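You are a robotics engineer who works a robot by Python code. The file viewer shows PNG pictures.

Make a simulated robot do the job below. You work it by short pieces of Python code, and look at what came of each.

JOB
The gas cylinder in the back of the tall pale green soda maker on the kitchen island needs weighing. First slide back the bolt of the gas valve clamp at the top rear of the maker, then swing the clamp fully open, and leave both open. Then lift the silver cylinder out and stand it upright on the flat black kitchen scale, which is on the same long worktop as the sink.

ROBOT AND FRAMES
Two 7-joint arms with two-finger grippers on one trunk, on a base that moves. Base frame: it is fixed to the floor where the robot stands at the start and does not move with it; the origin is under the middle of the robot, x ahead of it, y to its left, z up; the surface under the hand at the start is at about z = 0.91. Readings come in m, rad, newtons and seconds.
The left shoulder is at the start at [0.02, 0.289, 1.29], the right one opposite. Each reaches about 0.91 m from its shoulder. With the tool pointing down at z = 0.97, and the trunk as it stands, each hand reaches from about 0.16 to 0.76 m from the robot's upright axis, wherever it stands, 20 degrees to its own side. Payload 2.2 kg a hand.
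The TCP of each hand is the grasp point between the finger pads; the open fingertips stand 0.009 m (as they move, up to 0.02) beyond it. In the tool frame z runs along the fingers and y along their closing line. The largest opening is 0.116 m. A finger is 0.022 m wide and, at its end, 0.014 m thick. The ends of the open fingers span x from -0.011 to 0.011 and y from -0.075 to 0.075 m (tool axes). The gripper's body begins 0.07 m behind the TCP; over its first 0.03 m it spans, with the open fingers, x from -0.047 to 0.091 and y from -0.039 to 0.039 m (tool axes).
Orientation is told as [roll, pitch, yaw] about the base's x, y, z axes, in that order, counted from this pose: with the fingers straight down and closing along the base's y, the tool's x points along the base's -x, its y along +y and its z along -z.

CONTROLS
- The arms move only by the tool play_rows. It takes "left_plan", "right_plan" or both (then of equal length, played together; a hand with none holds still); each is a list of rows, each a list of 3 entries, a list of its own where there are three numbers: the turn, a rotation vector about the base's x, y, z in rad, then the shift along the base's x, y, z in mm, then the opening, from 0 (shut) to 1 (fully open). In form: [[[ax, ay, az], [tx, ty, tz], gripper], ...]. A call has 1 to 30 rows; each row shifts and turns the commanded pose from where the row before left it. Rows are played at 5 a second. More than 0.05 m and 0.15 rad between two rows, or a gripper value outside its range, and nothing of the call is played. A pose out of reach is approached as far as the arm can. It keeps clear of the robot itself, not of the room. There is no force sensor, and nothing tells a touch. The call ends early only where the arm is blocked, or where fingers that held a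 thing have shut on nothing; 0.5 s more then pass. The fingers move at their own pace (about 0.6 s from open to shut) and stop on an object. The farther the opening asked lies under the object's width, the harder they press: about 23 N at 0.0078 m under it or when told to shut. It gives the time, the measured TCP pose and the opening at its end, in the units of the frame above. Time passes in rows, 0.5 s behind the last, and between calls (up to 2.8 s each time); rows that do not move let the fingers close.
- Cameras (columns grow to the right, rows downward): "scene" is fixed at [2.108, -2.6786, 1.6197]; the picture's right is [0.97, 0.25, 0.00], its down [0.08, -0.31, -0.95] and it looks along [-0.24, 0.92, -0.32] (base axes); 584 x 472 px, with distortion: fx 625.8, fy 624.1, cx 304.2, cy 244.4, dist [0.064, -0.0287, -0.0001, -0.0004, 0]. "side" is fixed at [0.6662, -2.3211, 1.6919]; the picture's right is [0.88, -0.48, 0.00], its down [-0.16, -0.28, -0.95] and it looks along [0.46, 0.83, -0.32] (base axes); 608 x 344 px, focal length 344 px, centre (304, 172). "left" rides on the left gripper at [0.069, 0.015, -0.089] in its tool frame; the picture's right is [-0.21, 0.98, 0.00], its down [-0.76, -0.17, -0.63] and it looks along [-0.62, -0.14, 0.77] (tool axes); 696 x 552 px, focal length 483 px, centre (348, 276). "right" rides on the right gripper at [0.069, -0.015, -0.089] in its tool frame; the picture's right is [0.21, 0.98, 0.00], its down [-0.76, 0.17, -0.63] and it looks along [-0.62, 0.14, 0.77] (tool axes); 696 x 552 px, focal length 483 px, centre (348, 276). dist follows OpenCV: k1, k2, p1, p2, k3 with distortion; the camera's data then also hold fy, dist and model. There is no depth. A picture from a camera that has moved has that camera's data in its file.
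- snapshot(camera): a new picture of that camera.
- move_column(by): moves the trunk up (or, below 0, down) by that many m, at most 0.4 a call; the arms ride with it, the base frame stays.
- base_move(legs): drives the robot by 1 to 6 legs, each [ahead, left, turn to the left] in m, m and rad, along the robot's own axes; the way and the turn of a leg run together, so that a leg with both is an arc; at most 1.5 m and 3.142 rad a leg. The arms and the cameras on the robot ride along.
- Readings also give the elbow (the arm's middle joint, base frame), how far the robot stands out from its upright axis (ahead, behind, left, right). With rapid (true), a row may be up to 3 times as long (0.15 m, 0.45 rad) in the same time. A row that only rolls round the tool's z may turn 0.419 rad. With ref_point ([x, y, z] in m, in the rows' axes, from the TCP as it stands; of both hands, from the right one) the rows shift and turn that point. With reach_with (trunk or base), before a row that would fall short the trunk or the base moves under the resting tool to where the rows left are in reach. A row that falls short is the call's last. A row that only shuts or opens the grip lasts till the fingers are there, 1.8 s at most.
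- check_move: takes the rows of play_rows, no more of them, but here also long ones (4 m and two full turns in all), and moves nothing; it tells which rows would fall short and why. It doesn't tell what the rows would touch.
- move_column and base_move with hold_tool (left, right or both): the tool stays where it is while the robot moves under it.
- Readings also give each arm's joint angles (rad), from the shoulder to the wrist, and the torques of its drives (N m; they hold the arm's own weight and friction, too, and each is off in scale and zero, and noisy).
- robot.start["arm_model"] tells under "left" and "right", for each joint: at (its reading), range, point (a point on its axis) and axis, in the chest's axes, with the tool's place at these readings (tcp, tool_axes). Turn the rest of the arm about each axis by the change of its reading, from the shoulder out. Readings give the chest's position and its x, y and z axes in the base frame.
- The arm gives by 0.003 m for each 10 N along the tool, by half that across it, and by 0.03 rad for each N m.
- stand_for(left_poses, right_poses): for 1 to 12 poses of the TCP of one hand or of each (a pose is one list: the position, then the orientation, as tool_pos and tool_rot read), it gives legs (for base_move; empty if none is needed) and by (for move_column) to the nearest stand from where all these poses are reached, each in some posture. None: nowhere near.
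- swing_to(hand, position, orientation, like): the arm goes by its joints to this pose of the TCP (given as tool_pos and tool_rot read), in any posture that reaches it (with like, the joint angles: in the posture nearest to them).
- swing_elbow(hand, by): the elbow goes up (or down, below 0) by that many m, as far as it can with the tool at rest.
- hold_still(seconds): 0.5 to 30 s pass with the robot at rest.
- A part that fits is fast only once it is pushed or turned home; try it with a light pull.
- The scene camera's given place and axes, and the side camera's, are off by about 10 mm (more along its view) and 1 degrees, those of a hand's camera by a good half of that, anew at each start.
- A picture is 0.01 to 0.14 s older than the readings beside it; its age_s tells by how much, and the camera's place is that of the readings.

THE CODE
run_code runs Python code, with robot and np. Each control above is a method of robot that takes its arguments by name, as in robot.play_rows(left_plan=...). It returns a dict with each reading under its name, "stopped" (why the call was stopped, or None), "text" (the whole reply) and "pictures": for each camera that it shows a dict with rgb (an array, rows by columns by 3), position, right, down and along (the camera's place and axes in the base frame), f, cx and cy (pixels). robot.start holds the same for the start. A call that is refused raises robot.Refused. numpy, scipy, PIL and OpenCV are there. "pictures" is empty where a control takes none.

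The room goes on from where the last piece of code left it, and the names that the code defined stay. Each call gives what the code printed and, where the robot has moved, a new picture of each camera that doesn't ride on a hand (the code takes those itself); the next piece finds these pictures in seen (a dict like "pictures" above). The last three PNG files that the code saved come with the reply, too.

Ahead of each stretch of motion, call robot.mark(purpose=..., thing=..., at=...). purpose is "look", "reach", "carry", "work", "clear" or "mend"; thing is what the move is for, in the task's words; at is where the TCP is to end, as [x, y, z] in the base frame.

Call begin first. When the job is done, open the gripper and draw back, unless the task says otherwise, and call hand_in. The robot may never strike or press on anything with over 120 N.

Request:
begin()

```text
The code runs in /workdir/runs/start0.
time: 0.0
left_tool_pos: [0.4799, 0.2336, 1.4786]
left_tool_rot: [0.0, -0.001, 0.001]
left_gripper_width: 0.1145
left_joint angles: [2.726, 0.314, 0.719, 1.236, -0.51, -1.745, 0.52]
left_joint torques: [17.66, -2.08, 4.81, -6.79, 0.06, 0.04, 0.02]
left_elbow: [0.1839, 0.3821, 1.6023]
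right_tool_pos: [0.4924, -0.2216, 1.455]
right_tool_rot: [0.002, 0.0, 0.001]
right_gripper_width: 0.1145
right_joint angles: [2.709, 0.284, 0.679, 1.26, -0.485, -1.676, 0.513]
right_joint torques: [16.45, -0.63, 2.53, -7.43, -0.17, 0.04, 0.11]
right_elbow: [0.1928, -0.3722, 1.6035]
trunk travel left (down, up): [-0.434, 0.056]
robot x, y, heading: [0.0009, -0.0008, 0.002]
stands out: [0.545, 0.3, 0.465, 0.454]
chest position: [0.0055, -0.0008, 1.2887]
chest axes: [[1.0, 0.0, -0.0037], [0.0, 1.0, -0.0001], [0.0037, 0.0001, 1.0]]
at 0 s; pictures: scene, side
```

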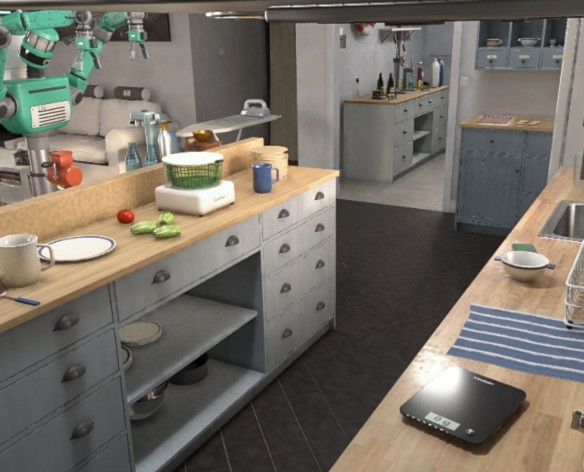

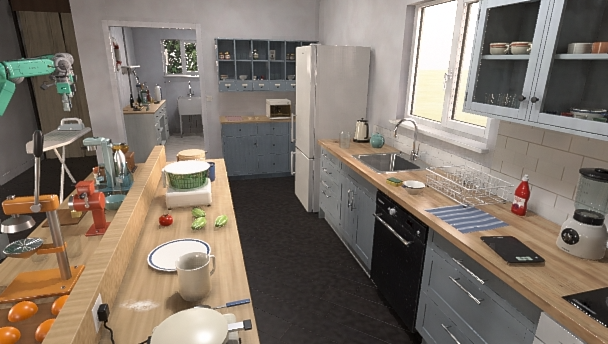

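```python
from PIL import Image
import cv2
print(robot.start.keys())
print(robot.start['text'])
print(robot.start['arm_model'])
P={}
for c in ['scene','side','left','right']:
    r=robot.snapshot(camera=c)
    p=r['pictures'][c];P[c]=p
    print(c,{k:v for k,v in p.items() if k!='rgb'})
Image.fromarray(P['left']['rgb']).save('l.png')
Image.fromarray(P['right']['rgb']).save('r.png')
a=Image.fromarray(P['scene']['rgb']).crop((90,80,210,200)).resize((720,720),Image.LANCZOS)
b=Image.fromarray(P['side']['rgb']).crop((60,115,160,215)).resize((720,720),Image.LANCZOS)
Image.fromarray(np.hstack([a,b])).save('z.png')
```

```text
dict_keys(['stopped', 'text', 'time', 'left_tool_pos', 'left_tool_rot', 'left_gripper_width', 'left_joint angles', 'left_joint torques', 'left_elbow', 'right_tool_pos', 'right_tool_rot', 'right_gripper_width', 'right_joint angles', 'right_joint torques', 'right_elbow', 'trunk travel left (down, up)', 'robot x, y, heading', 'stands out', 'chest position', 'chest axes', 'pictures', 'arm_model'])
time: 0.0
left_tool_pos: [0.4799, 0.2336, 1.4786]
left_tool_rot: [0.0, -0.001, 0.001]
left_gripper_width: 0.1145
left_joint angles: [2.726, 0.314, 0.719, 1.236, -0.51, -1.745, 0.52]
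left_joint torques: [17.66, -2.08, 4.81, -6.79, 0.06, 0.04, 0.02]
left_elbow: [0.1839, 0.3821, 1.6023]
right_tool_pos: [0.4924, -0.2216, 1.455]
right_tool_rot: [0.002, 0.0, 0.001]
right_gripper_width: 0.1145
right_joint angles: [2.709, 0.284, 0.679, 1.26, -0.485, -1.676, 0.513]
right_joint torques: [16.45, -0.63, 2.53, -7.43, -0.17, 0.04, 0.11]
right_elbow: [0.1928, -0.3722, 1.6035]
trunk travel left (down, up): [-0.434, 0.056]
robot x, y, heading: [0.0009, -0.0008, 0.002]
stands out: [0.545, 0.3, 0.465, 0.454]
chest position: [0.0055, -0.0008, 1.2887]
chest axes: [[1.0, 0.0, -0.0037], [0.0, 1.0, -0.0001], [0.0037, 0.0001, 1.0]]
{'left': {'at': [2.72673, 0.31486, 0.71925, 1.23569, -0.50946, -1.74498, 0.52098], 'range': [[-1.15192, 2.96706], [-0.40143, 2.56563], [-2.56563, 2.56563], [0.03491, 2.51327], [-2.86234, 2.86234], [-2.00713, 2.00713], [-3.00197, 3.00197]], 'point': [[0.0152, 0.2155, 0.0011], [0.0152, 0.2885, 0.0011], [0.0567, 0.3223, 0.0963], [0.1777, 0.3816, 0.3148], [0.2727, 0.3445, 0.361], [0.4676, 0.2326, 0.402], [0.468, 0.2326, 0.347]], 'axis': [[0.0, -1.0, -0.0001], [-0.9166, 0.0, 0.3997], [-0.3801, -0.3096, -0.8716], [0.5108, 0.7153, -0.4769], [-0.8532, 0.4898, -0.1793], [-0.4973, -0.8676, -0.0033], [-0.0068, 0.0001, 1.0]], 'slides': [False, False, False, False, False, False, False], 'tcp': [0.4691, 0.2326, 0.1944], 'tool_axes': [[-1.0, -0.0004, -0.0068], [-0.0004, 1.0, -0.0001], [0.0068, -0.0001, -1.0]]}, 'right': {'at': [2.7084, 0.28449, 0.67858, 1.2603, -0.4845, -1.67534, 0.51295], 'range': [[-1.15192, 2.96706], [-0.40143, 2.56563], [-2.56563, 2.56563], [0.03491, 2.51327], [-2.86234, 2.86234], [-2.00713, 2.00713], [-3.00197, 3.00197]], 'point': [[0.0152, -0.2157, 0.0011], [0.0152, -0.2887, 0.0011], [0.0589, -0.3193, 0.0964], [0.1851, -0.3721, 0.3136], [0.2826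, -0.3337, 0.353], [0.4805, -0.2223, 0.3783], [0.4809, -0.2222, 0.3233]], 'axis': [[0.0, -1.0, -0.0001], [0.9092, 0.0, -0.4164], [0.3996, -0.2808, 0.8726], [-0.4797, 0.7471, 0.4601], [0.8659, 0.4878, 0.1106], [0.4905, -0.8714, 0.0032], [0.007, 0.0002, -1.0]], 'slides': [False, False, False, False, False, False, False], 'tcp': [0.4819, -0.2222, 0.1707], 'tool_axes': [[-1.0, 0.0002, -0.007], [0.0002, 1.0, 0.0002], [0.007, 0.0002, -1.0]]}}
scene {'position': array([ 2.108 , -2.6786,  1.6197]), 'right': array([0.9678, 0.2516, 0.    ]), 'down': array([ 0.0796, -0.3063, -0.9486]), 'along': array([-0.2387,  0.9181, -0.3164]), 'f': 625.8, 'cx': 304.2, 'cy': 244.4, 'fy': 624.1, 'dist': array([ 0.064 , -0.0287, -0.0001, -0.0004,  0.    ]), 'model': 'radial', 'age_s': 0.111}
side {'position': array([ 0.6662, -2.3211,  1.6919]), 'right': array([ 0.8758, -0.4827,  0.    ]), 'down': array([-0.1568, -0.2844, -0.9458]), 'along': array([ 0.4566,  0.8283, -0.3247]), 'f': 343.7, 'cx': 304.0, 'cy': 172.0, 'age_s': 0.092}
left {'position': array([0.4102, 0.2494, 1.5683]), 'right': array([2.134e-01, 9.770e-01, 4.000e-04]), 'down': array([ 0.7576, -0.1658,  0.6313]), 'along': array([ 0.6169, -0.1344, -0.7756]), 'f': 482.6, 'cx': 348.0, 'cy': 276.0, 'age_s': 0.044}
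right {'position': array([ 0.4231, -0.237 ,  1.5433]), 'right': array([-2.129e-01,  9.770e-01,  7.000e-04]), 'down': array([0.7578, 0.1646, 0.6314]), 'along': array([ 0.6168,  0.135 , -0.7755]), 'f': 482.6, 'cx': 348.0, 'cy': 276.0, 'age_s': 0.041}
at 0 s; pictures: l.png, r.png, z.png
```

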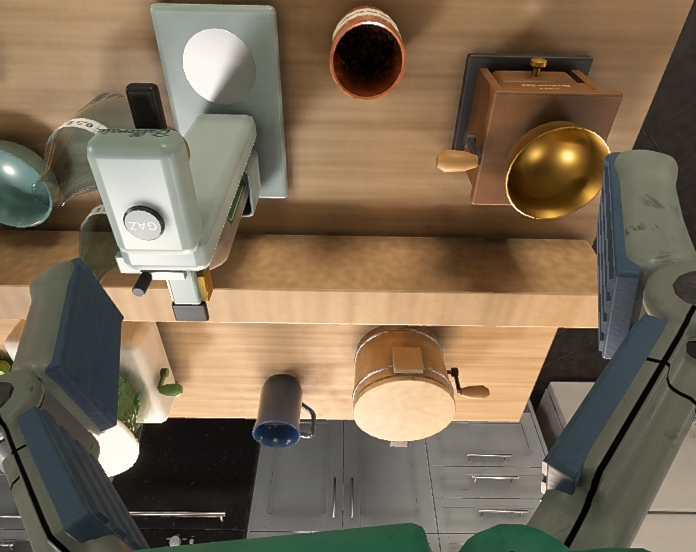

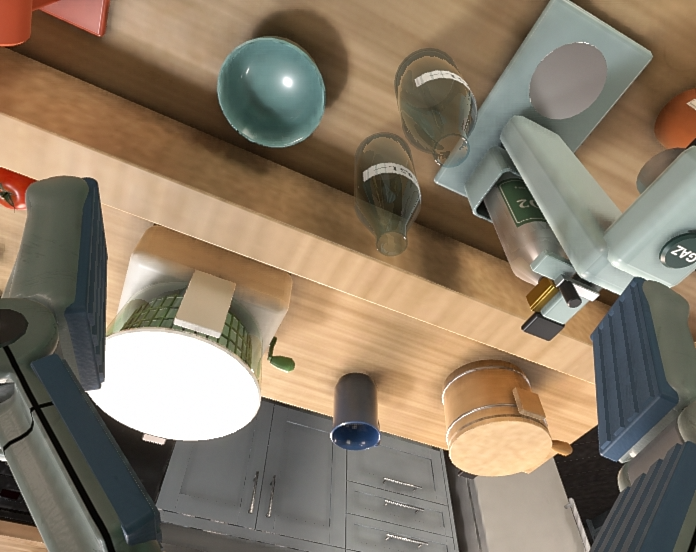

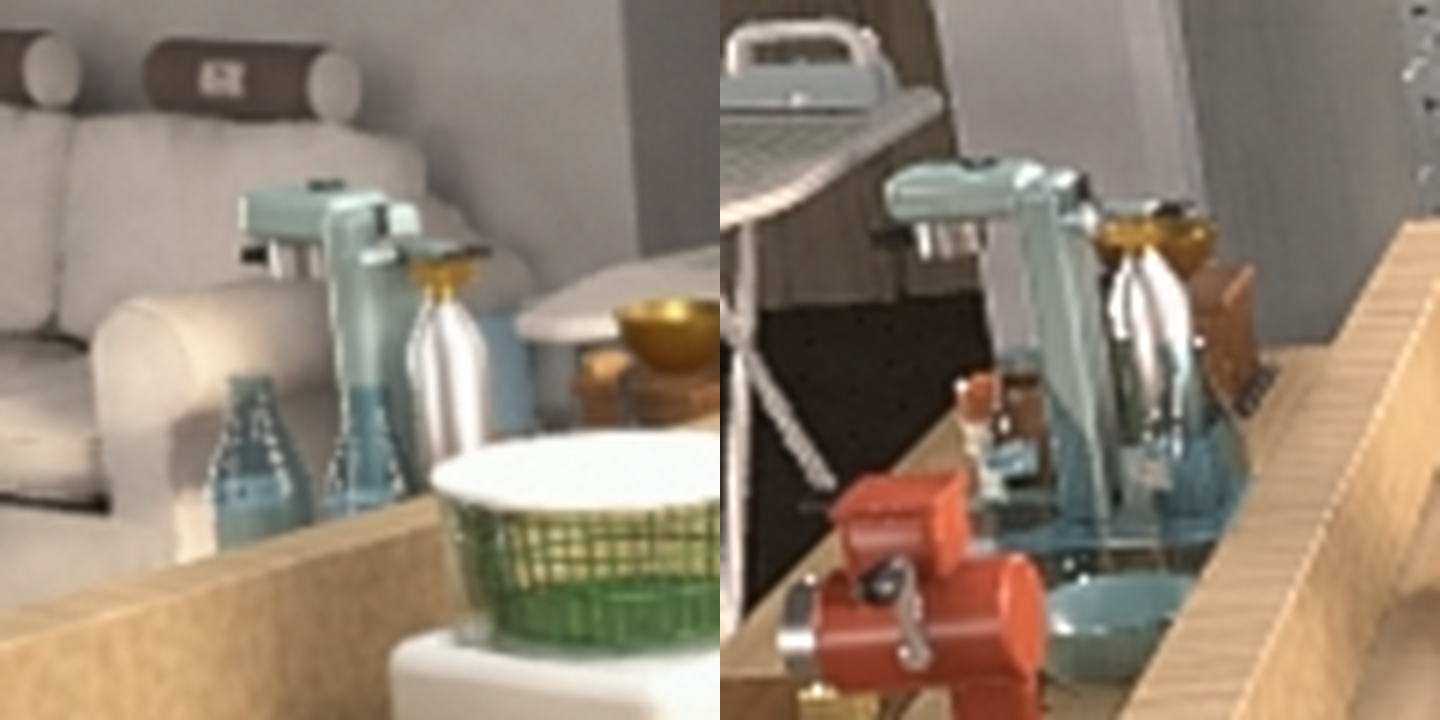

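```python
from PIL import ImageDraw
from scipy.spatial.transform import Rotation as Rot
def ray(p,u,v):
    fx=p['f'];fy=p.get('fy',fx)
    if 'dist' in p:
        K=np.array([[fx,0,p['cx']],[0,fy,p['cy']],[0,0,1]])
        x,y=cv2.undistortPoints(np.array([[[u,v]]],float),K,np.array(p['dist'],float))[0,0]
    else: x,y=(u-p['cx'])/fx,(v-p['cy'])/fy
    d=np.array(p['along'])+x*np.array(p['right'])+y*np.array(p['down'])
    return np.array(p['position']),d/np.linalg.norm(d)
def onz(p,u,v,z):
    o,d=ray(p,u,v);return o+d*(z-o[2])/d[2]
def onplane(p,u,v,pt,n):
    o,d=ray(p,u,v);return o+d*np.dot(np.array(pt)-o,n)/np.dot(d,n)
def proj(p,X):
    q=np.array(X)-p['position'];z=q@p['along'];x=q@p['right']/z;y=q@p['down']/z
    if 'dist' in p:
        k1,k2,p1,p2,k3=p['dist'];r=x*x+y*y;s=1+k1*r+k2*r*r
        x,y=x*s+2*p1*x*y+p2*(r+2*x*x),y*s+p1*(r+2*y*y)+2*p2*x*y
    return np.array([p['cx']+p['f']*x,p['cy']+p.get('fy',p['f'])*y])
def tri(*obs):
    A=np.zeros((3,3));b=np.zeros(3);rs=[]
    for p,u,v in obs:
        o,d=ray(p,u,v);M=np.eye(3)-np.outer(d,d);A+=M;b+=M@o;rs.append((o,M))
    X=np.linalg.solve(A,b)
    return X.round(4),[round(float(np.linalg.norm(M@(X-o))),4) for o,M in rs]
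def zoom(p,box,s,name=None,grid=20):
    im=Image.fromarray(p['rgb']).crop(box).resize(((box[2]-box[0])*s,(box[3]-box[1])*s),Image.BICUBIC)
    d=ImageDraw.Draw(im)
    for u in range((box[0]//grid+1)*grid,box[2],grid):
        x=(u-box[0]+.5)*s;d.line([(x,0),(x,10)],fill='red');d.text((x+2,10),str(u),fill='red')
        for v in range((box[1]//grid+1)*grid,box[3],grid):
            y=(v-box[1]+.5)*s;d.ellipse([x-1,y-1,x+1,y+1],fill='red')
    for v in range((box[1]//grid+1)*grid,box[3],grid):
        y=(v-box[1]+.5)*s;d.line([(0,y),(10,y)],fill='red');d.text((12,y-5),str(v),fill='red')
    if name: im.save(name)
    return im
P0=P
zoom(P['left'],(70,160,270,340),5,'l.png')
zoom(P['right'],(450,130,696,360),4,'r.png')
```

```text
at 0 s; pictures: l.png, r.png
```

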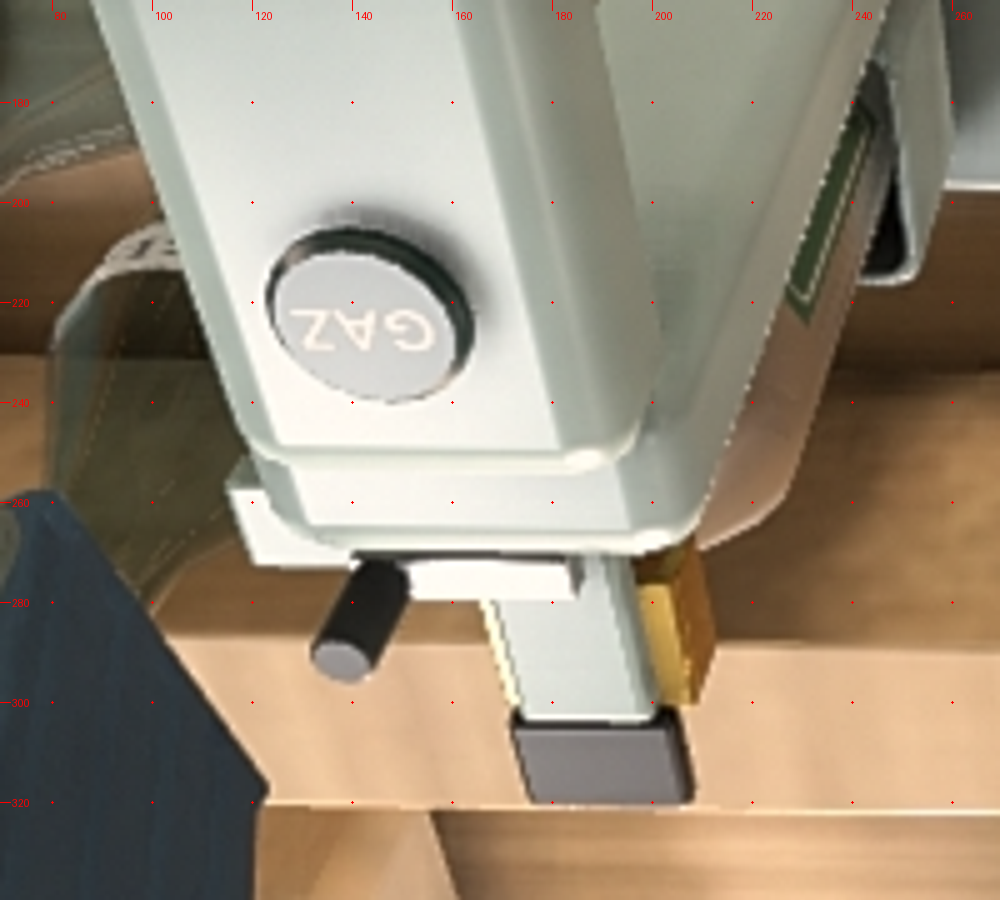

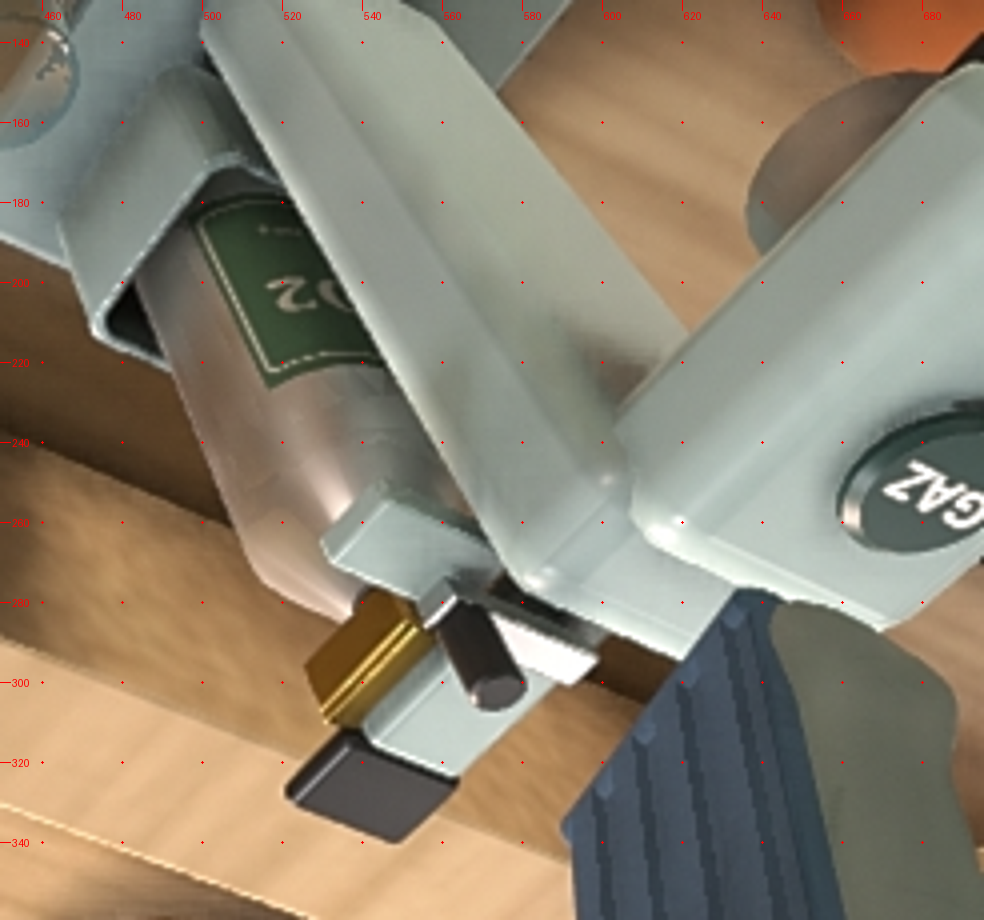

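```python
L,R=P0['left'],P0['right']
pts={'knob top':((137.7,291),(573.5,302.5)),
'tip -y':((175.5,319.7),(521.5,328.5)),
'tip +y':((206,319.7),(548,339.5)),
'lever end -y':((174,303.3),(540.5,313)),
'lever end +y':((200,303.3),(563,323.5)),
'bolt end far':((183.5,279),(593,300.5)),
'bolt end near':((182,271.5),(598.5,294.5)),
'shelf corner far':((120.5,272),(532,267.5)),
'shelf corner near':((115.5,257.5),(546,253)),
'GAZ Z':((132,225),(677,249)),
'base far -y?':((287,197),(434,181)),
'base near +y':((276,6),(652,56)),
'base near -y':((151,3),(556,-4)),
'disc':((219,66),(568,80)),
'mug':((276,433),(355,436)),
'tub':((404,409),(500,447)),
}
for k,(a,b) in pts.items(): print(k,tri((L,*a),(R,*b)))
for k in ['scene','side']:
    print(k,proj(P0[k],tri((L,137.7,291),(R,573.5,302.5))[0]))
zoom(P0['scene'],(120,100,190,170),12,'a.png',10)
zoom(P0['side'],(75,128,145,198),12,'b.png',10)
```

```text
knob top (array([0.6476, 0.0056, 1.2432]), [0.0016, 0.0016])
tip -y (array([7.1540e-01, 3.0000e-04, 1.2101e+00]), [0.0011, 0.0011])
tip +y (array([0.7221, 0.0315, 1.2112]), [0.0018, 0.0018])
lever end -y (array([0.6929, 0.0091, 1.2101]), [0.0005, 0.0005])
lever end +y (array([0.6986, 0.0351, 1.2116]), [0.0015, 0.0015])
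bolt end far (array([0.658 , 0.0388, 1.222 ]), [0.0013, 0.0013])
bolt end near (array([0.6507, 0.0404, 1.221 ]), [0.0018, 0.0018])
shelf corner far (array([ 0.6444, -0.0231,  1.2099]), [0.0001, 0.0001])
shelf corner near (array([ 0.6272, -0.0186,  1.2102]), [0.0001, 0.0001])
GAZ Z (array([0.5747, 0.0436, 1.2558]), [0.0007, 0.0007])
base far -y? (array([0.8439, 0.0243, 0.708 ]), [0.0198, 0.0198])
base near +y (array([0.5003, 0.1453, 0.9415]), [0.0005, 0.0005])
base near -y (array([0.4672, 0.006 , 0.9409]), [0.0009, 0.0009])
disc (array([0.5455, 0.0588, 0.9492]), [0.0003, 0.0003])
mug (array([ 1.1782, -0.0586,  1.0454]), [0.0031, 0.0031])
tub (array([1.124 , 0.1934, 1.0671]), [0.0031, 0.0031])
scene [145.63001085 119.86382167]
side [114.30490388 132.97232088]
at 0 s; pictures: a.png, b.png
```

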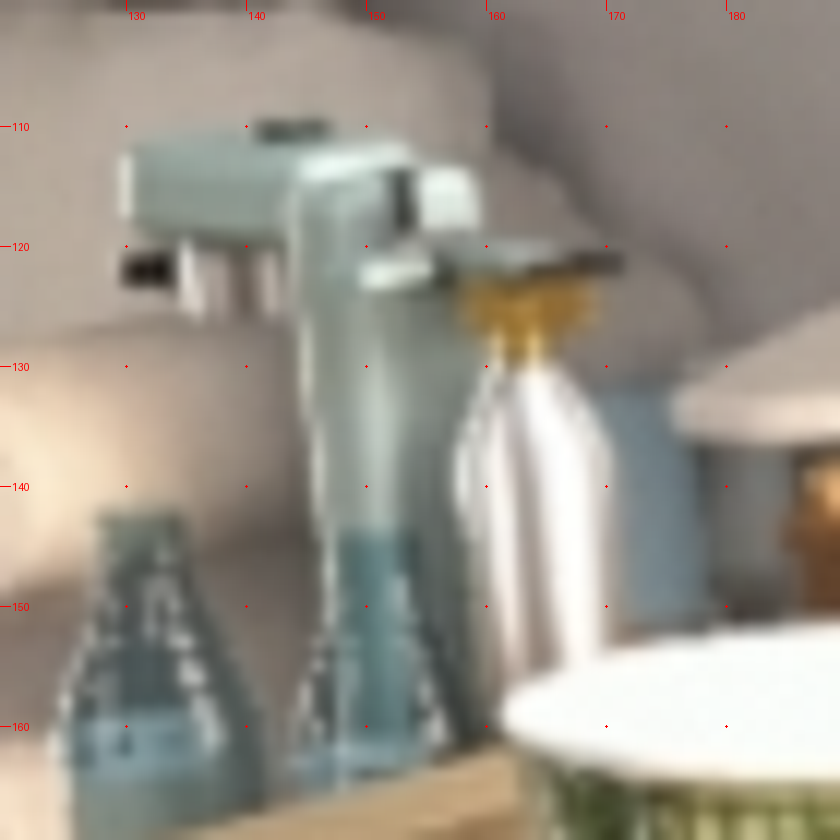

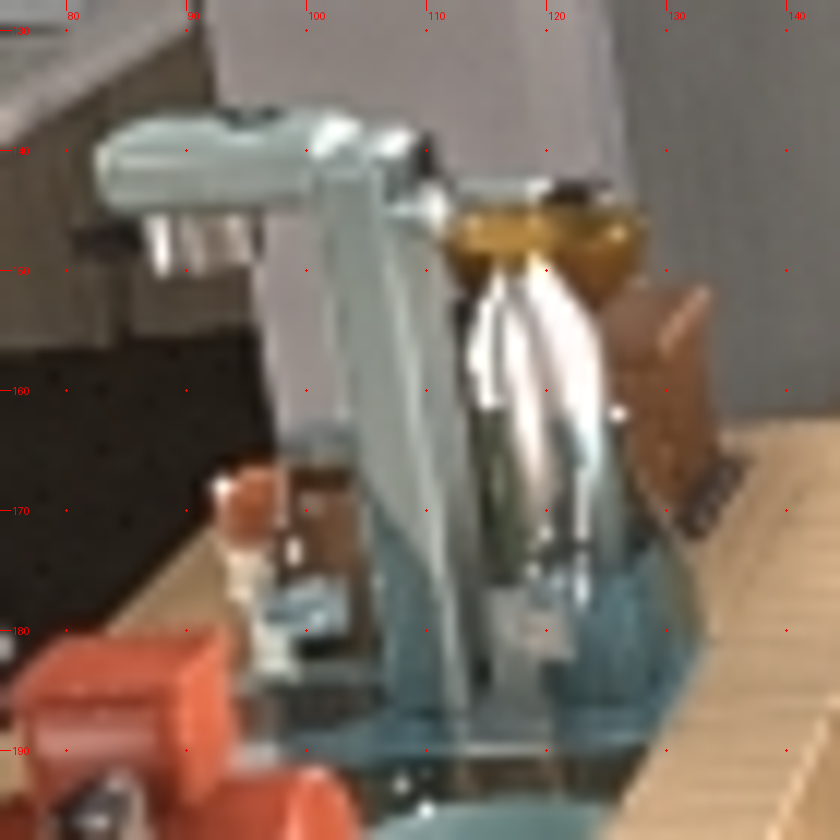

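```python
def projN(p,X):
    q=X-p['position'];z=q@p['along'];x=q@p['right']/z;y=q@p['down']/z
    if 'dist' in p:
        k1,k2,p1,p2,k3=p['dist'];r=np.minimum(x*x+y*y,1);s=1+k1*r+k2*r*r
        x,y=x*s,y*s
    u=p['cx']+p['f']*x;v=p['cy']+p.get('fy',p['f'])*y
    u[z<=0]=-10
    return u,v
def ortho(p,z,xr,yr,res,g=0.5):
    xs=np.arange(xr[0],xr[1],res);ys=np.arange(yr[1],yr[0],-res)
    X,Y=np.meshgrid(xs,ys);u,v=projN(p,np.stack([X,Y,np.full_like(X,z)],-1))
    im=Image.fromarray(cv2.remap(p['rgb'],u.astype('f4'),v.astype('f4'),cv2.INTER_CUBIC))
    d=ImageDraw.Draw(im)
    for x in np.arange(np.ceil(xr[0]/g)*g,xr[1],g):
        a=(x-xr[0])/res;d.line([(a,0),(a,im.size[1])],fill='yellow');d.text((a+2,2),'%.2f'%x,fill='red')
    for y in np.arange(np.ceil(yr[0]/g)*g,yr[1],g):
        a=(yr[1]-y)/res;d.line([(0,a),(im.size[0],a)],fill='yellow');d.text((2,a+2),'%.2f'%y,fill='red')
    return im
Image.fromarray(np.hstack([ortho(P0[k],0.91,(-0.5,3.7),(-2.5,2.5),0.006) for k in ['scene','side']])).save('a.png')
zoom(P0['scene'],(0,0,584,472),2,'b.png',50)
zoom(P0['side'],(0,0,608,344),2,'c.png',50)
for uv in [(696,2),(622,150),(600,238)]: print(onz(L,*uv,0.91))
for uv in [(562,328),(521,421),(150,417)]: print(onz(L,*uv,0.91))
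```

```text
[0.60799593 0.63509017 0.91      ]
[0.78847608 0.57399145 0.91      ]
[0.94369988 0.55961467 0.91      ]
[1.14830668 0.51086579 0.91      ]
[1.44524944 0.43596751 0.91      ]
[ 1.24592694 -0.40039884  0.91      ]
at 0 s; pictures: a.png, b.png, c.png
```

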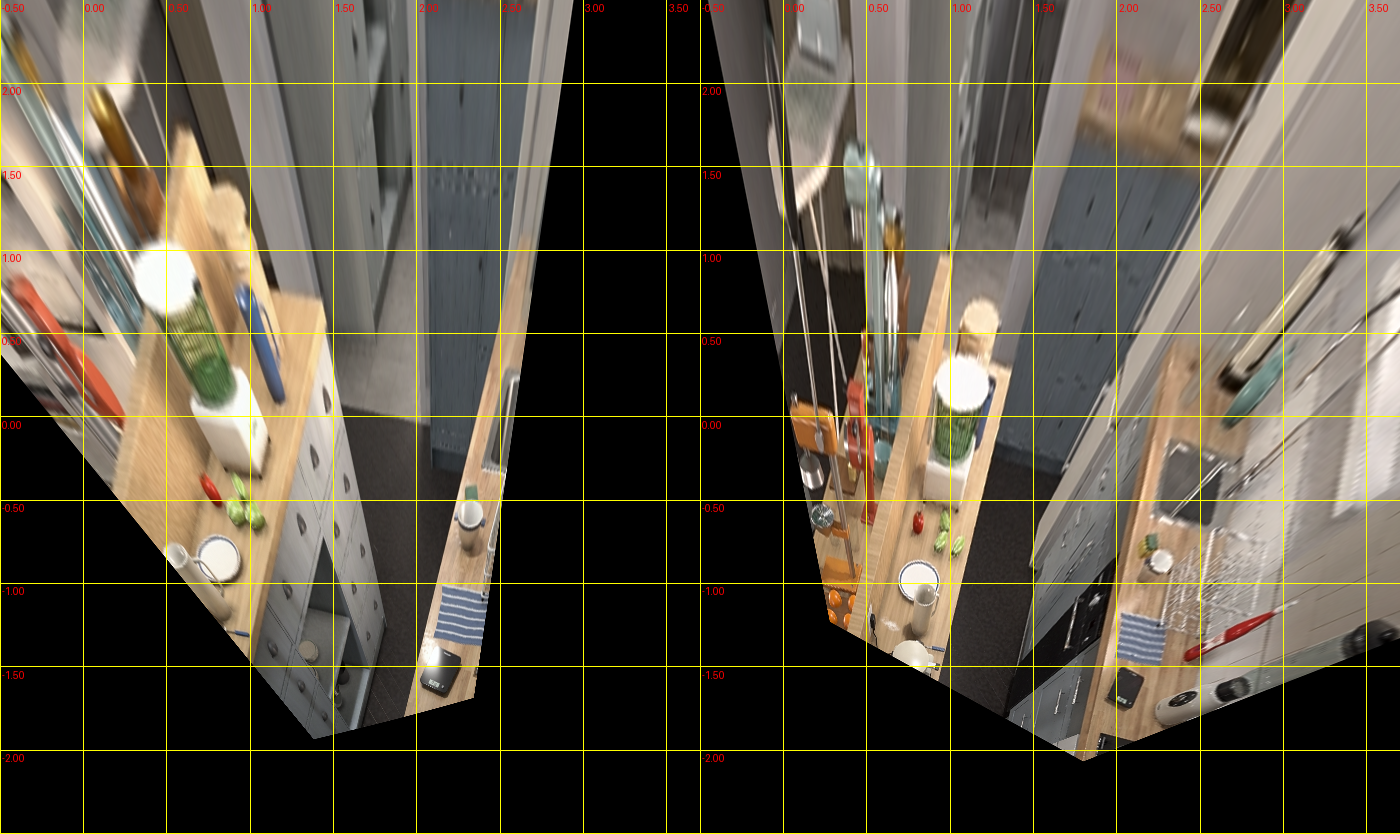

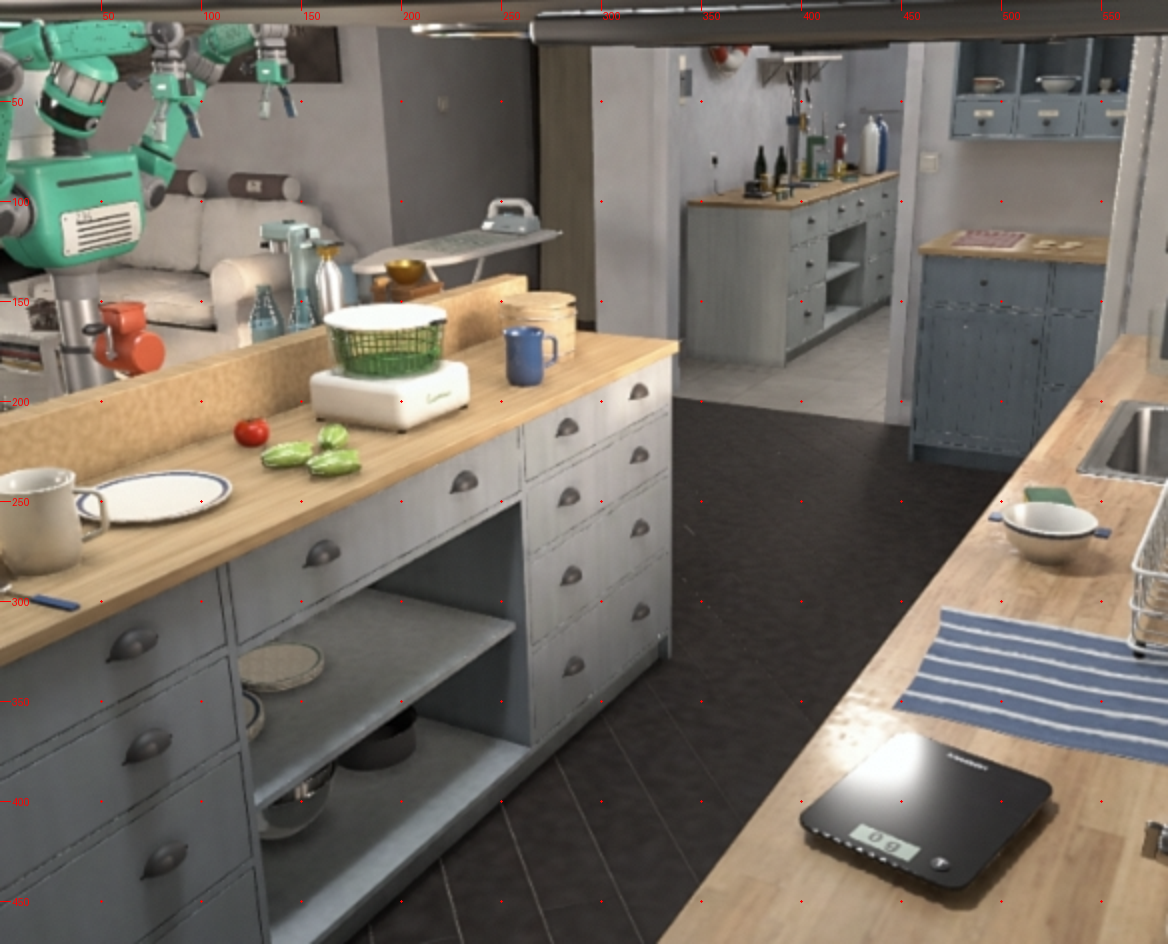

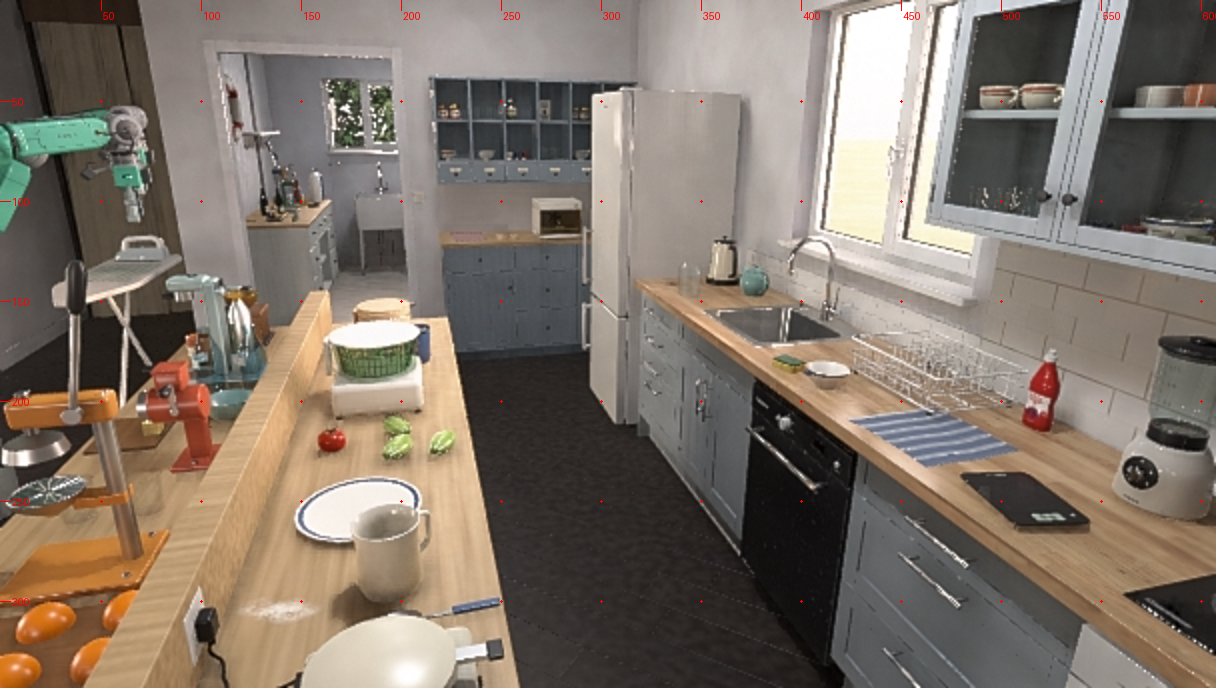

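```python
S,D=P0['scene'],P0['side']
def tile(ims,name,cols=2):
    w=max(i.size[0] for i in ims);h=max(i.size[1] for i in ims)
    rows=(len(ims)+cols-1)//cols
    o=Image.new('RGB',(w*cols,h*rows))
    for k,i in enumerate(ims): o.paste(i,((k%cols)*w,(k//cols)*h))
    o.save(name)
tile([zoom(S,(60,0,180,90),6,grid=10),zoom(D,(0,45,120,135),6,grid=10),zoom(S,(230,120,350,210),6,grid=10),zoom(D,(130,135,250,225),6,grid=10)],'a.png')
tile([zoom(S,(390,290,570,460),4,grid=20),zoom(D,(370,160,550,280),4,grid=20),zoom(L,(420,220,660,440),3),zoom(R,(456,330,696,552),3)],'b.png')
```

```text
at 0 s; pictures: a.png, b.png
```

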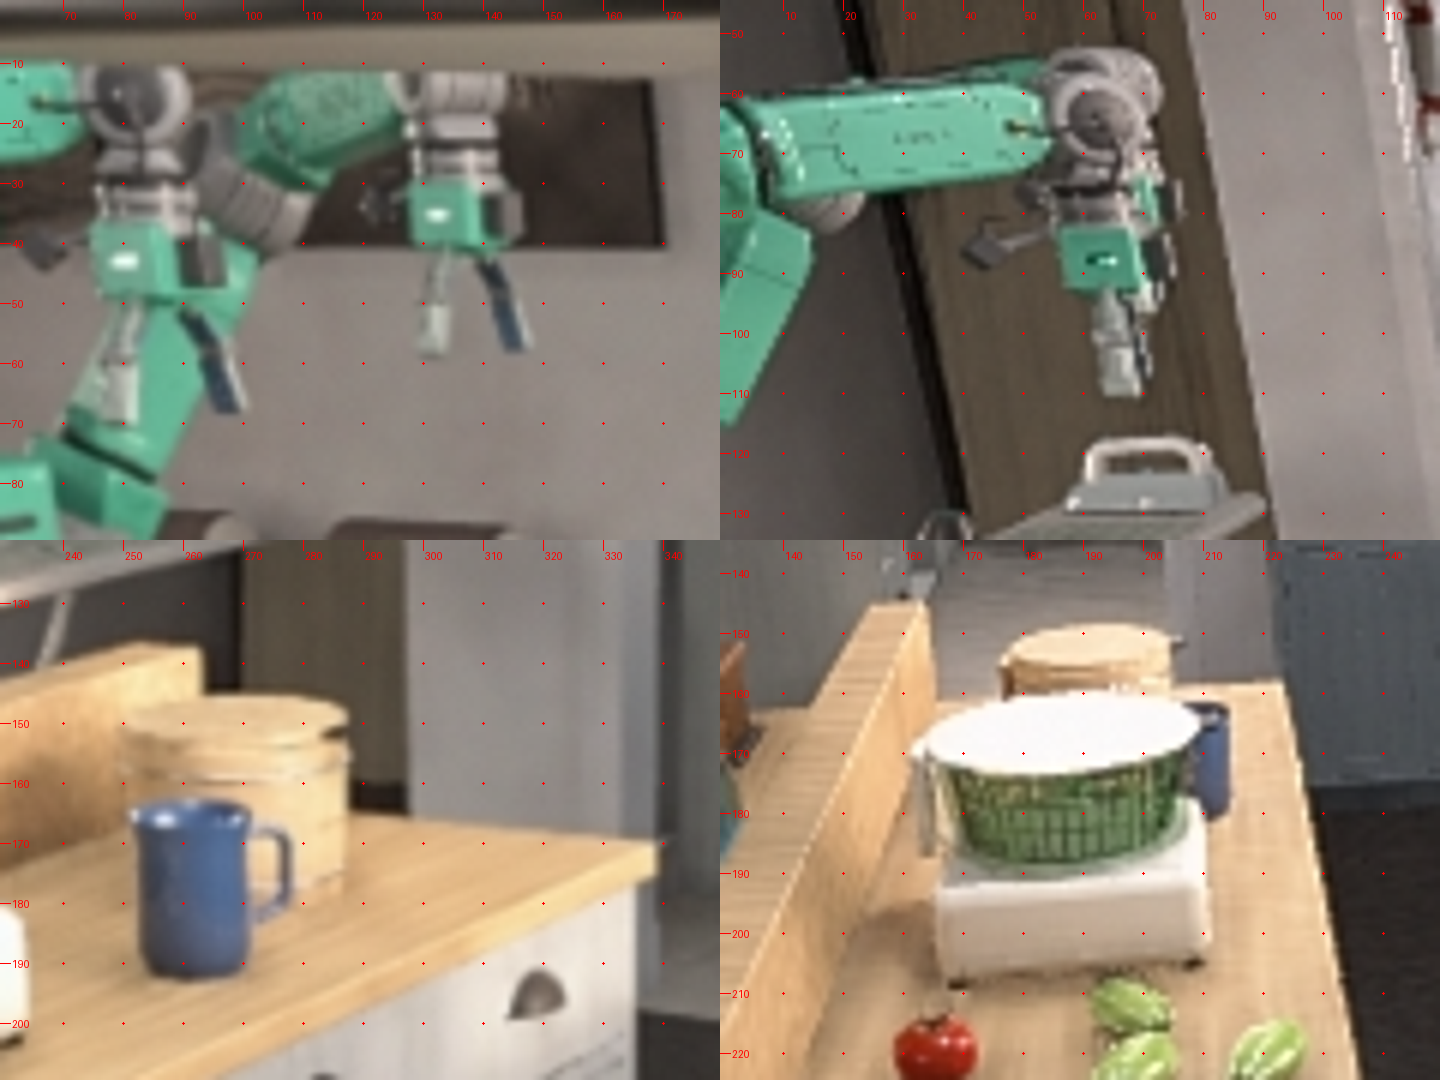

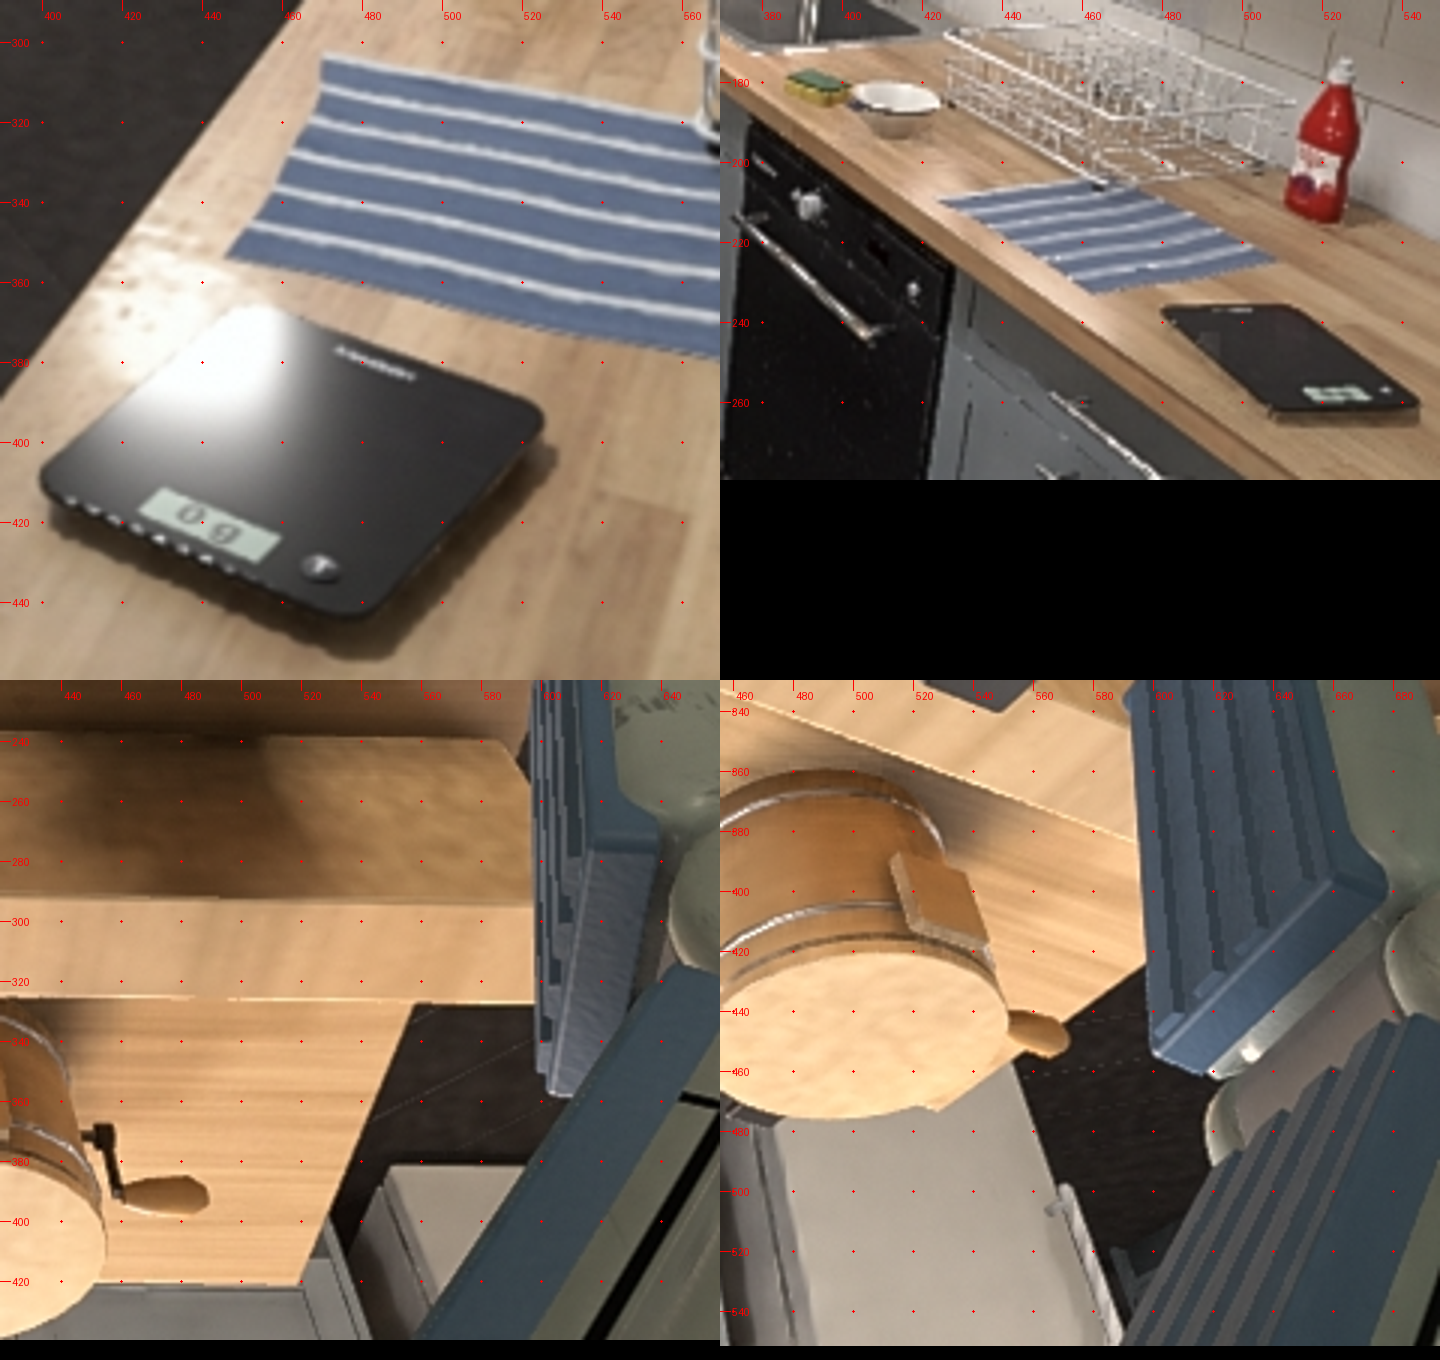

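```python
from scipy.optimize import least_squares
PIC={'L':('left',L),'R':('right',R),'S':('scene',S),'D':('side',D)}
OBS={
'knob':{'L':(137.7,291),'R':(573.5,302.5),'S':(153,113.7),'D':(109.7,138.8)},
'tip-':{'L':(175.5,319.7),'R':(521.5,328.5),'S':(170,121),'D':(123.3,143.3)},
'tip+':{'L':(206,319.7),'R':(548,339.5)},
'lev-':{'L':(174,303.3),'R':(540.5,313)},
'lev+':{'L':(200,303.3),'R':(563,323.5)},
'boltfar':{'L':(183.5,279),'R':(593,300.5)},
'boltnear':{'L':(182,271.5),'R':(598.5,294.5)},
'shelffar':{'L':(120.5,272),'R':(532,267.5)},
'shelfnear':{'L':(115.5,257.5),'R':(546,253)},
'Z':{'L':(132,225),'R':(677,249)},
'base+':{'L':(276,6),'R':(652,56)},
'disc':{'L':(219,66),'R':(568,80)},
'mug':{'L':(276,433),'R':(355,436),'S':(261.5,165.2),'D':(209,163)},
'tub':{'L':(404,409),'R':(500,447.5),'S':(269.3,149.7),'D':(191,152.3)},
'isl':{'L':(519.5,421),'R':(527.5,473),'S':(339,170),'D':(223,158)},
'tomato':{'R':(7,189),'S':(125.5,215.7),'D':(165.3,219.7)},
'plate':{'S':(76,248),'D':(179,254)},
'towel1':{'S':(470,303),'D':(424,210)},
'towel2':{'S':(445.5,353.3),'D':(462,233)},
'bowl':{'S':(524.5,259),'D':(413.3,184)},
'tare':{'S':(469.5,431),'D':(535.7,257)},
'disp':{'S':(441.7,420.7),'D':(523.5,257.7)},
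'logo':{'S':(483,380),'D':(497.5,237)},
'farcab':{'S':(459,123.5),'D':(220.5,120.5)},
'switch':{'S':(464,80.5),'D':(209,98.5)},
'riser':{'S':(262.7,137.7),'D':(163.5,144.7)},
'spinfoot':{'S':(200.7,215),'D':(208.3,205)},
}
KNOWN=[([0.4799,0.2336+0.066,1.4786-0.009],'S',(145,57.8)),([0.4799,0.2336-0.066,1.4786-0.009],'S',(131.5,58.7)),
([0.4924,-0.2216+0.066,1.455-0.009],'S',(97.5,68.3)),([0.4924,-0.2216-0.066,1.455-0.009],'S',(79.7,70)),
([0.4924,-0.2216-0.066,1.455-0.009],'D',(66.5,110.3))]
CN=['left','right','scene','side']
def corr(p,c):
    M=np.stack([p['right'],p['down'],p['along']],1)
    U,_,Vt=np.linalg.svd(M);M=U@Vt
    q=dict(p);q['position']=p['position']+M@c[:3]
    M=M@Rot.from_rotvec(c[3:]).as_matrix()
    q['right'],q['down'],q['along']=M.T
    return q
CAL={c:np.zeros(6) for c in CN}
def C(k): return corr(PIC[k][1],CAL[PIC[k][0]])
EXTRA=[]
def BA(show=True):
    global PT
    names=list(OBS)
    x0=np.concatenate([np.concatenate([CAL[c] for c in CN])]+[tri(*[(C(k),*uv) for k,uv in OBS[n].items()])[0] for n in names])
    def f(x):
        cal={c:x[6*i:6*i+6] for i,c in enumerate(CN)}
        cams={k:corr(p,cal[c]) for k,(c,p) in PIC.items()}
        r=[]
        for c in CN:
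            s=np.array([.004]*3+[.007]*3) if c in CN[:2] else np.array([.008,.008,.015]+[.014]*3)
            r+=list(cal[c]/s)
        pt={}
        for i,n in enumerate(names):
            X=x[24+3*i:27+3*i];pt[n]=X
            for k,uv in OBS[n].items(): r+=list((proj(cams[k],X)-uv)/(0.6 if PIC[k][0] in CN[2:] else 1.0))
        for X,k,uv in KNOWN: r+=list((proj(cams[k],X)-uv)/0.7)
        for e in EXTRA: r+=list(e(pt))
        return np.array(r)
    s=least_squares(f,x0,loss='soft_l1')
    for i,c in enumerate(CN): CAL[c]=s.x[6*i:6*i+6];print(c,CAL[c].round(4))
    PT={n:s.x[24+3*i:27+3*i] for i,n in enumerate(names)}
    if show:
        for n in names: print(n,PT[n].round(4),{k:round(float(np.linalg.norm(proj(C(k),PT[n])-uv)),1) for k,uv in OBS[n].items()})
    print('known',[(proj(C(k),X)-uv).round(1) for X,k,uv in KNOWN])
BA()
Image.fromarray(np.hstack([ortho(C(k),0.91,(-0.9,3.3),(-2.5,3),0.006) for k in 'SD'])).save('a.png')
Image.fromarray(np.hstack([ortho(C(k),0.0,(-0.9,3.3),(-2.5,3),0.006) for k in 'SD'])).save('b.png')
```

```text
left [ 0.0044  0.0007 -0.0023 -0.0013  0.0005  0.0046]
right [-0.003  -0.0019  0.0019  0.0027 -0.0057  0.0045]
scene [-0.0017  0.002  -0.0034 -0.0146 -0.0114  0.0087]
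side [ 0.0021 -0.0026  0.0135  0.0203  0.0114 -0.0133]
knob [0.653  0.0037 1.2357] {'L': 0.6, 'R': 0.8, 'S': 0.3, 'D': 0.2}
tip- [ 0.7225 -0.0017  1.2018] {'L': 0.2, 'R': 0.5, 'S': 3.0, 'D': 0.3}
tip+ [0.7297 0.0301 1.2026] {'L': 0.4, 'R': 0.4}
lev- [0.6995 0.0073 1.2017] {'L': 0.8, 'R': 0.7}
lev+ [0.7057 0.0337 1.203 ] {'L': 0.2, 'R': 0.2}
boltfar [0.6642 0.0376 1.2138] {'L': 0.3, 'R': 0.3}
boltnear [0.6567 0.0393 1.2128] {'L': 0.9, 'R': 0.8}
shelffar [ 0.6495 -0.0253  1.2018] {'L': 1.0, 'R': 0.9}
shelfnear [ 0.6319 -0.0206  1.2022] {'L': 1.2, 'R': 1.0}
Z [0.5789 0.0426 1.2485] {'L': 0.2, 'R': 0.1}
base+ [0.5037 0.1484 0.9252] {'L': 0.4, 'R': 0.4}
disc [0.5494 0.0596 0.934 ] {'L': 0.7, 'R': 0.7}
mug [ 1.2    -0.0641  1.0303] {'L': 0.3, 'R': 0.2, 'S': 0.2, 'D': 1.7}
tub [1.1496 0.1962 1.0505] {'L': 0.8, 'R': 0.5, 'S': 0.4, 'D': 0.1}
isl [1.4489 0.435  0.9125] {'L': 0.6, 'R': 0.5, 'S': 0.3, 'D': 0.1}
tomato [ 0.8446 -0.6395  0.9391] {'R': 0.5, 'S': 0.2, 'D': 0.7}
plate [ 0.8463 -0.9628  0.9194] {'S': 0.1, 'D': 0.1}
towel1 [ 2.129  -1.107   0.9183] {'S': 0.2, 'D': 0.7}
towel2 [ 2.081  -1.3877  0.9143] {'S': 0.0, 'D': 0.0}
bowl [ 2.2717 -0.8823  0.9733] {'S': 0.1, 'D': 0.1}
tare [ 2.1369 -1.6944  0.933 ] {'S': 0.0, 'D': 0.1}
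disp [ 2.0878 -1.6726  0.931 ] {'S': 0.1, 'D': 0.3}
logo [ 2.1604 -1.5134  0.9324] {'S': 0.1, 'D': 0.1}
farcab [1.9837 2.3485 0.887 ] {'S': 0.3, 'D': 1.3}
switch [1.9846 2.8876 1.1585] {'S': 0.3, 'D': 0.6}
riser [1.0082 0.5224 1.0506] {'S': 0.1, 'D': 0.2}
spinfoot [ 1.0878 -0.4957  0.9152] {'S': 0.2, 'D': 0.2}
known [array([ 0.5, -0.3]), array([0.5, 0.1]), array([-0.2, -0.2]), array([-0.2,  0.1]), array([-0.2,  0.3])]
at 0 s; pictures: a.png, b.png
```

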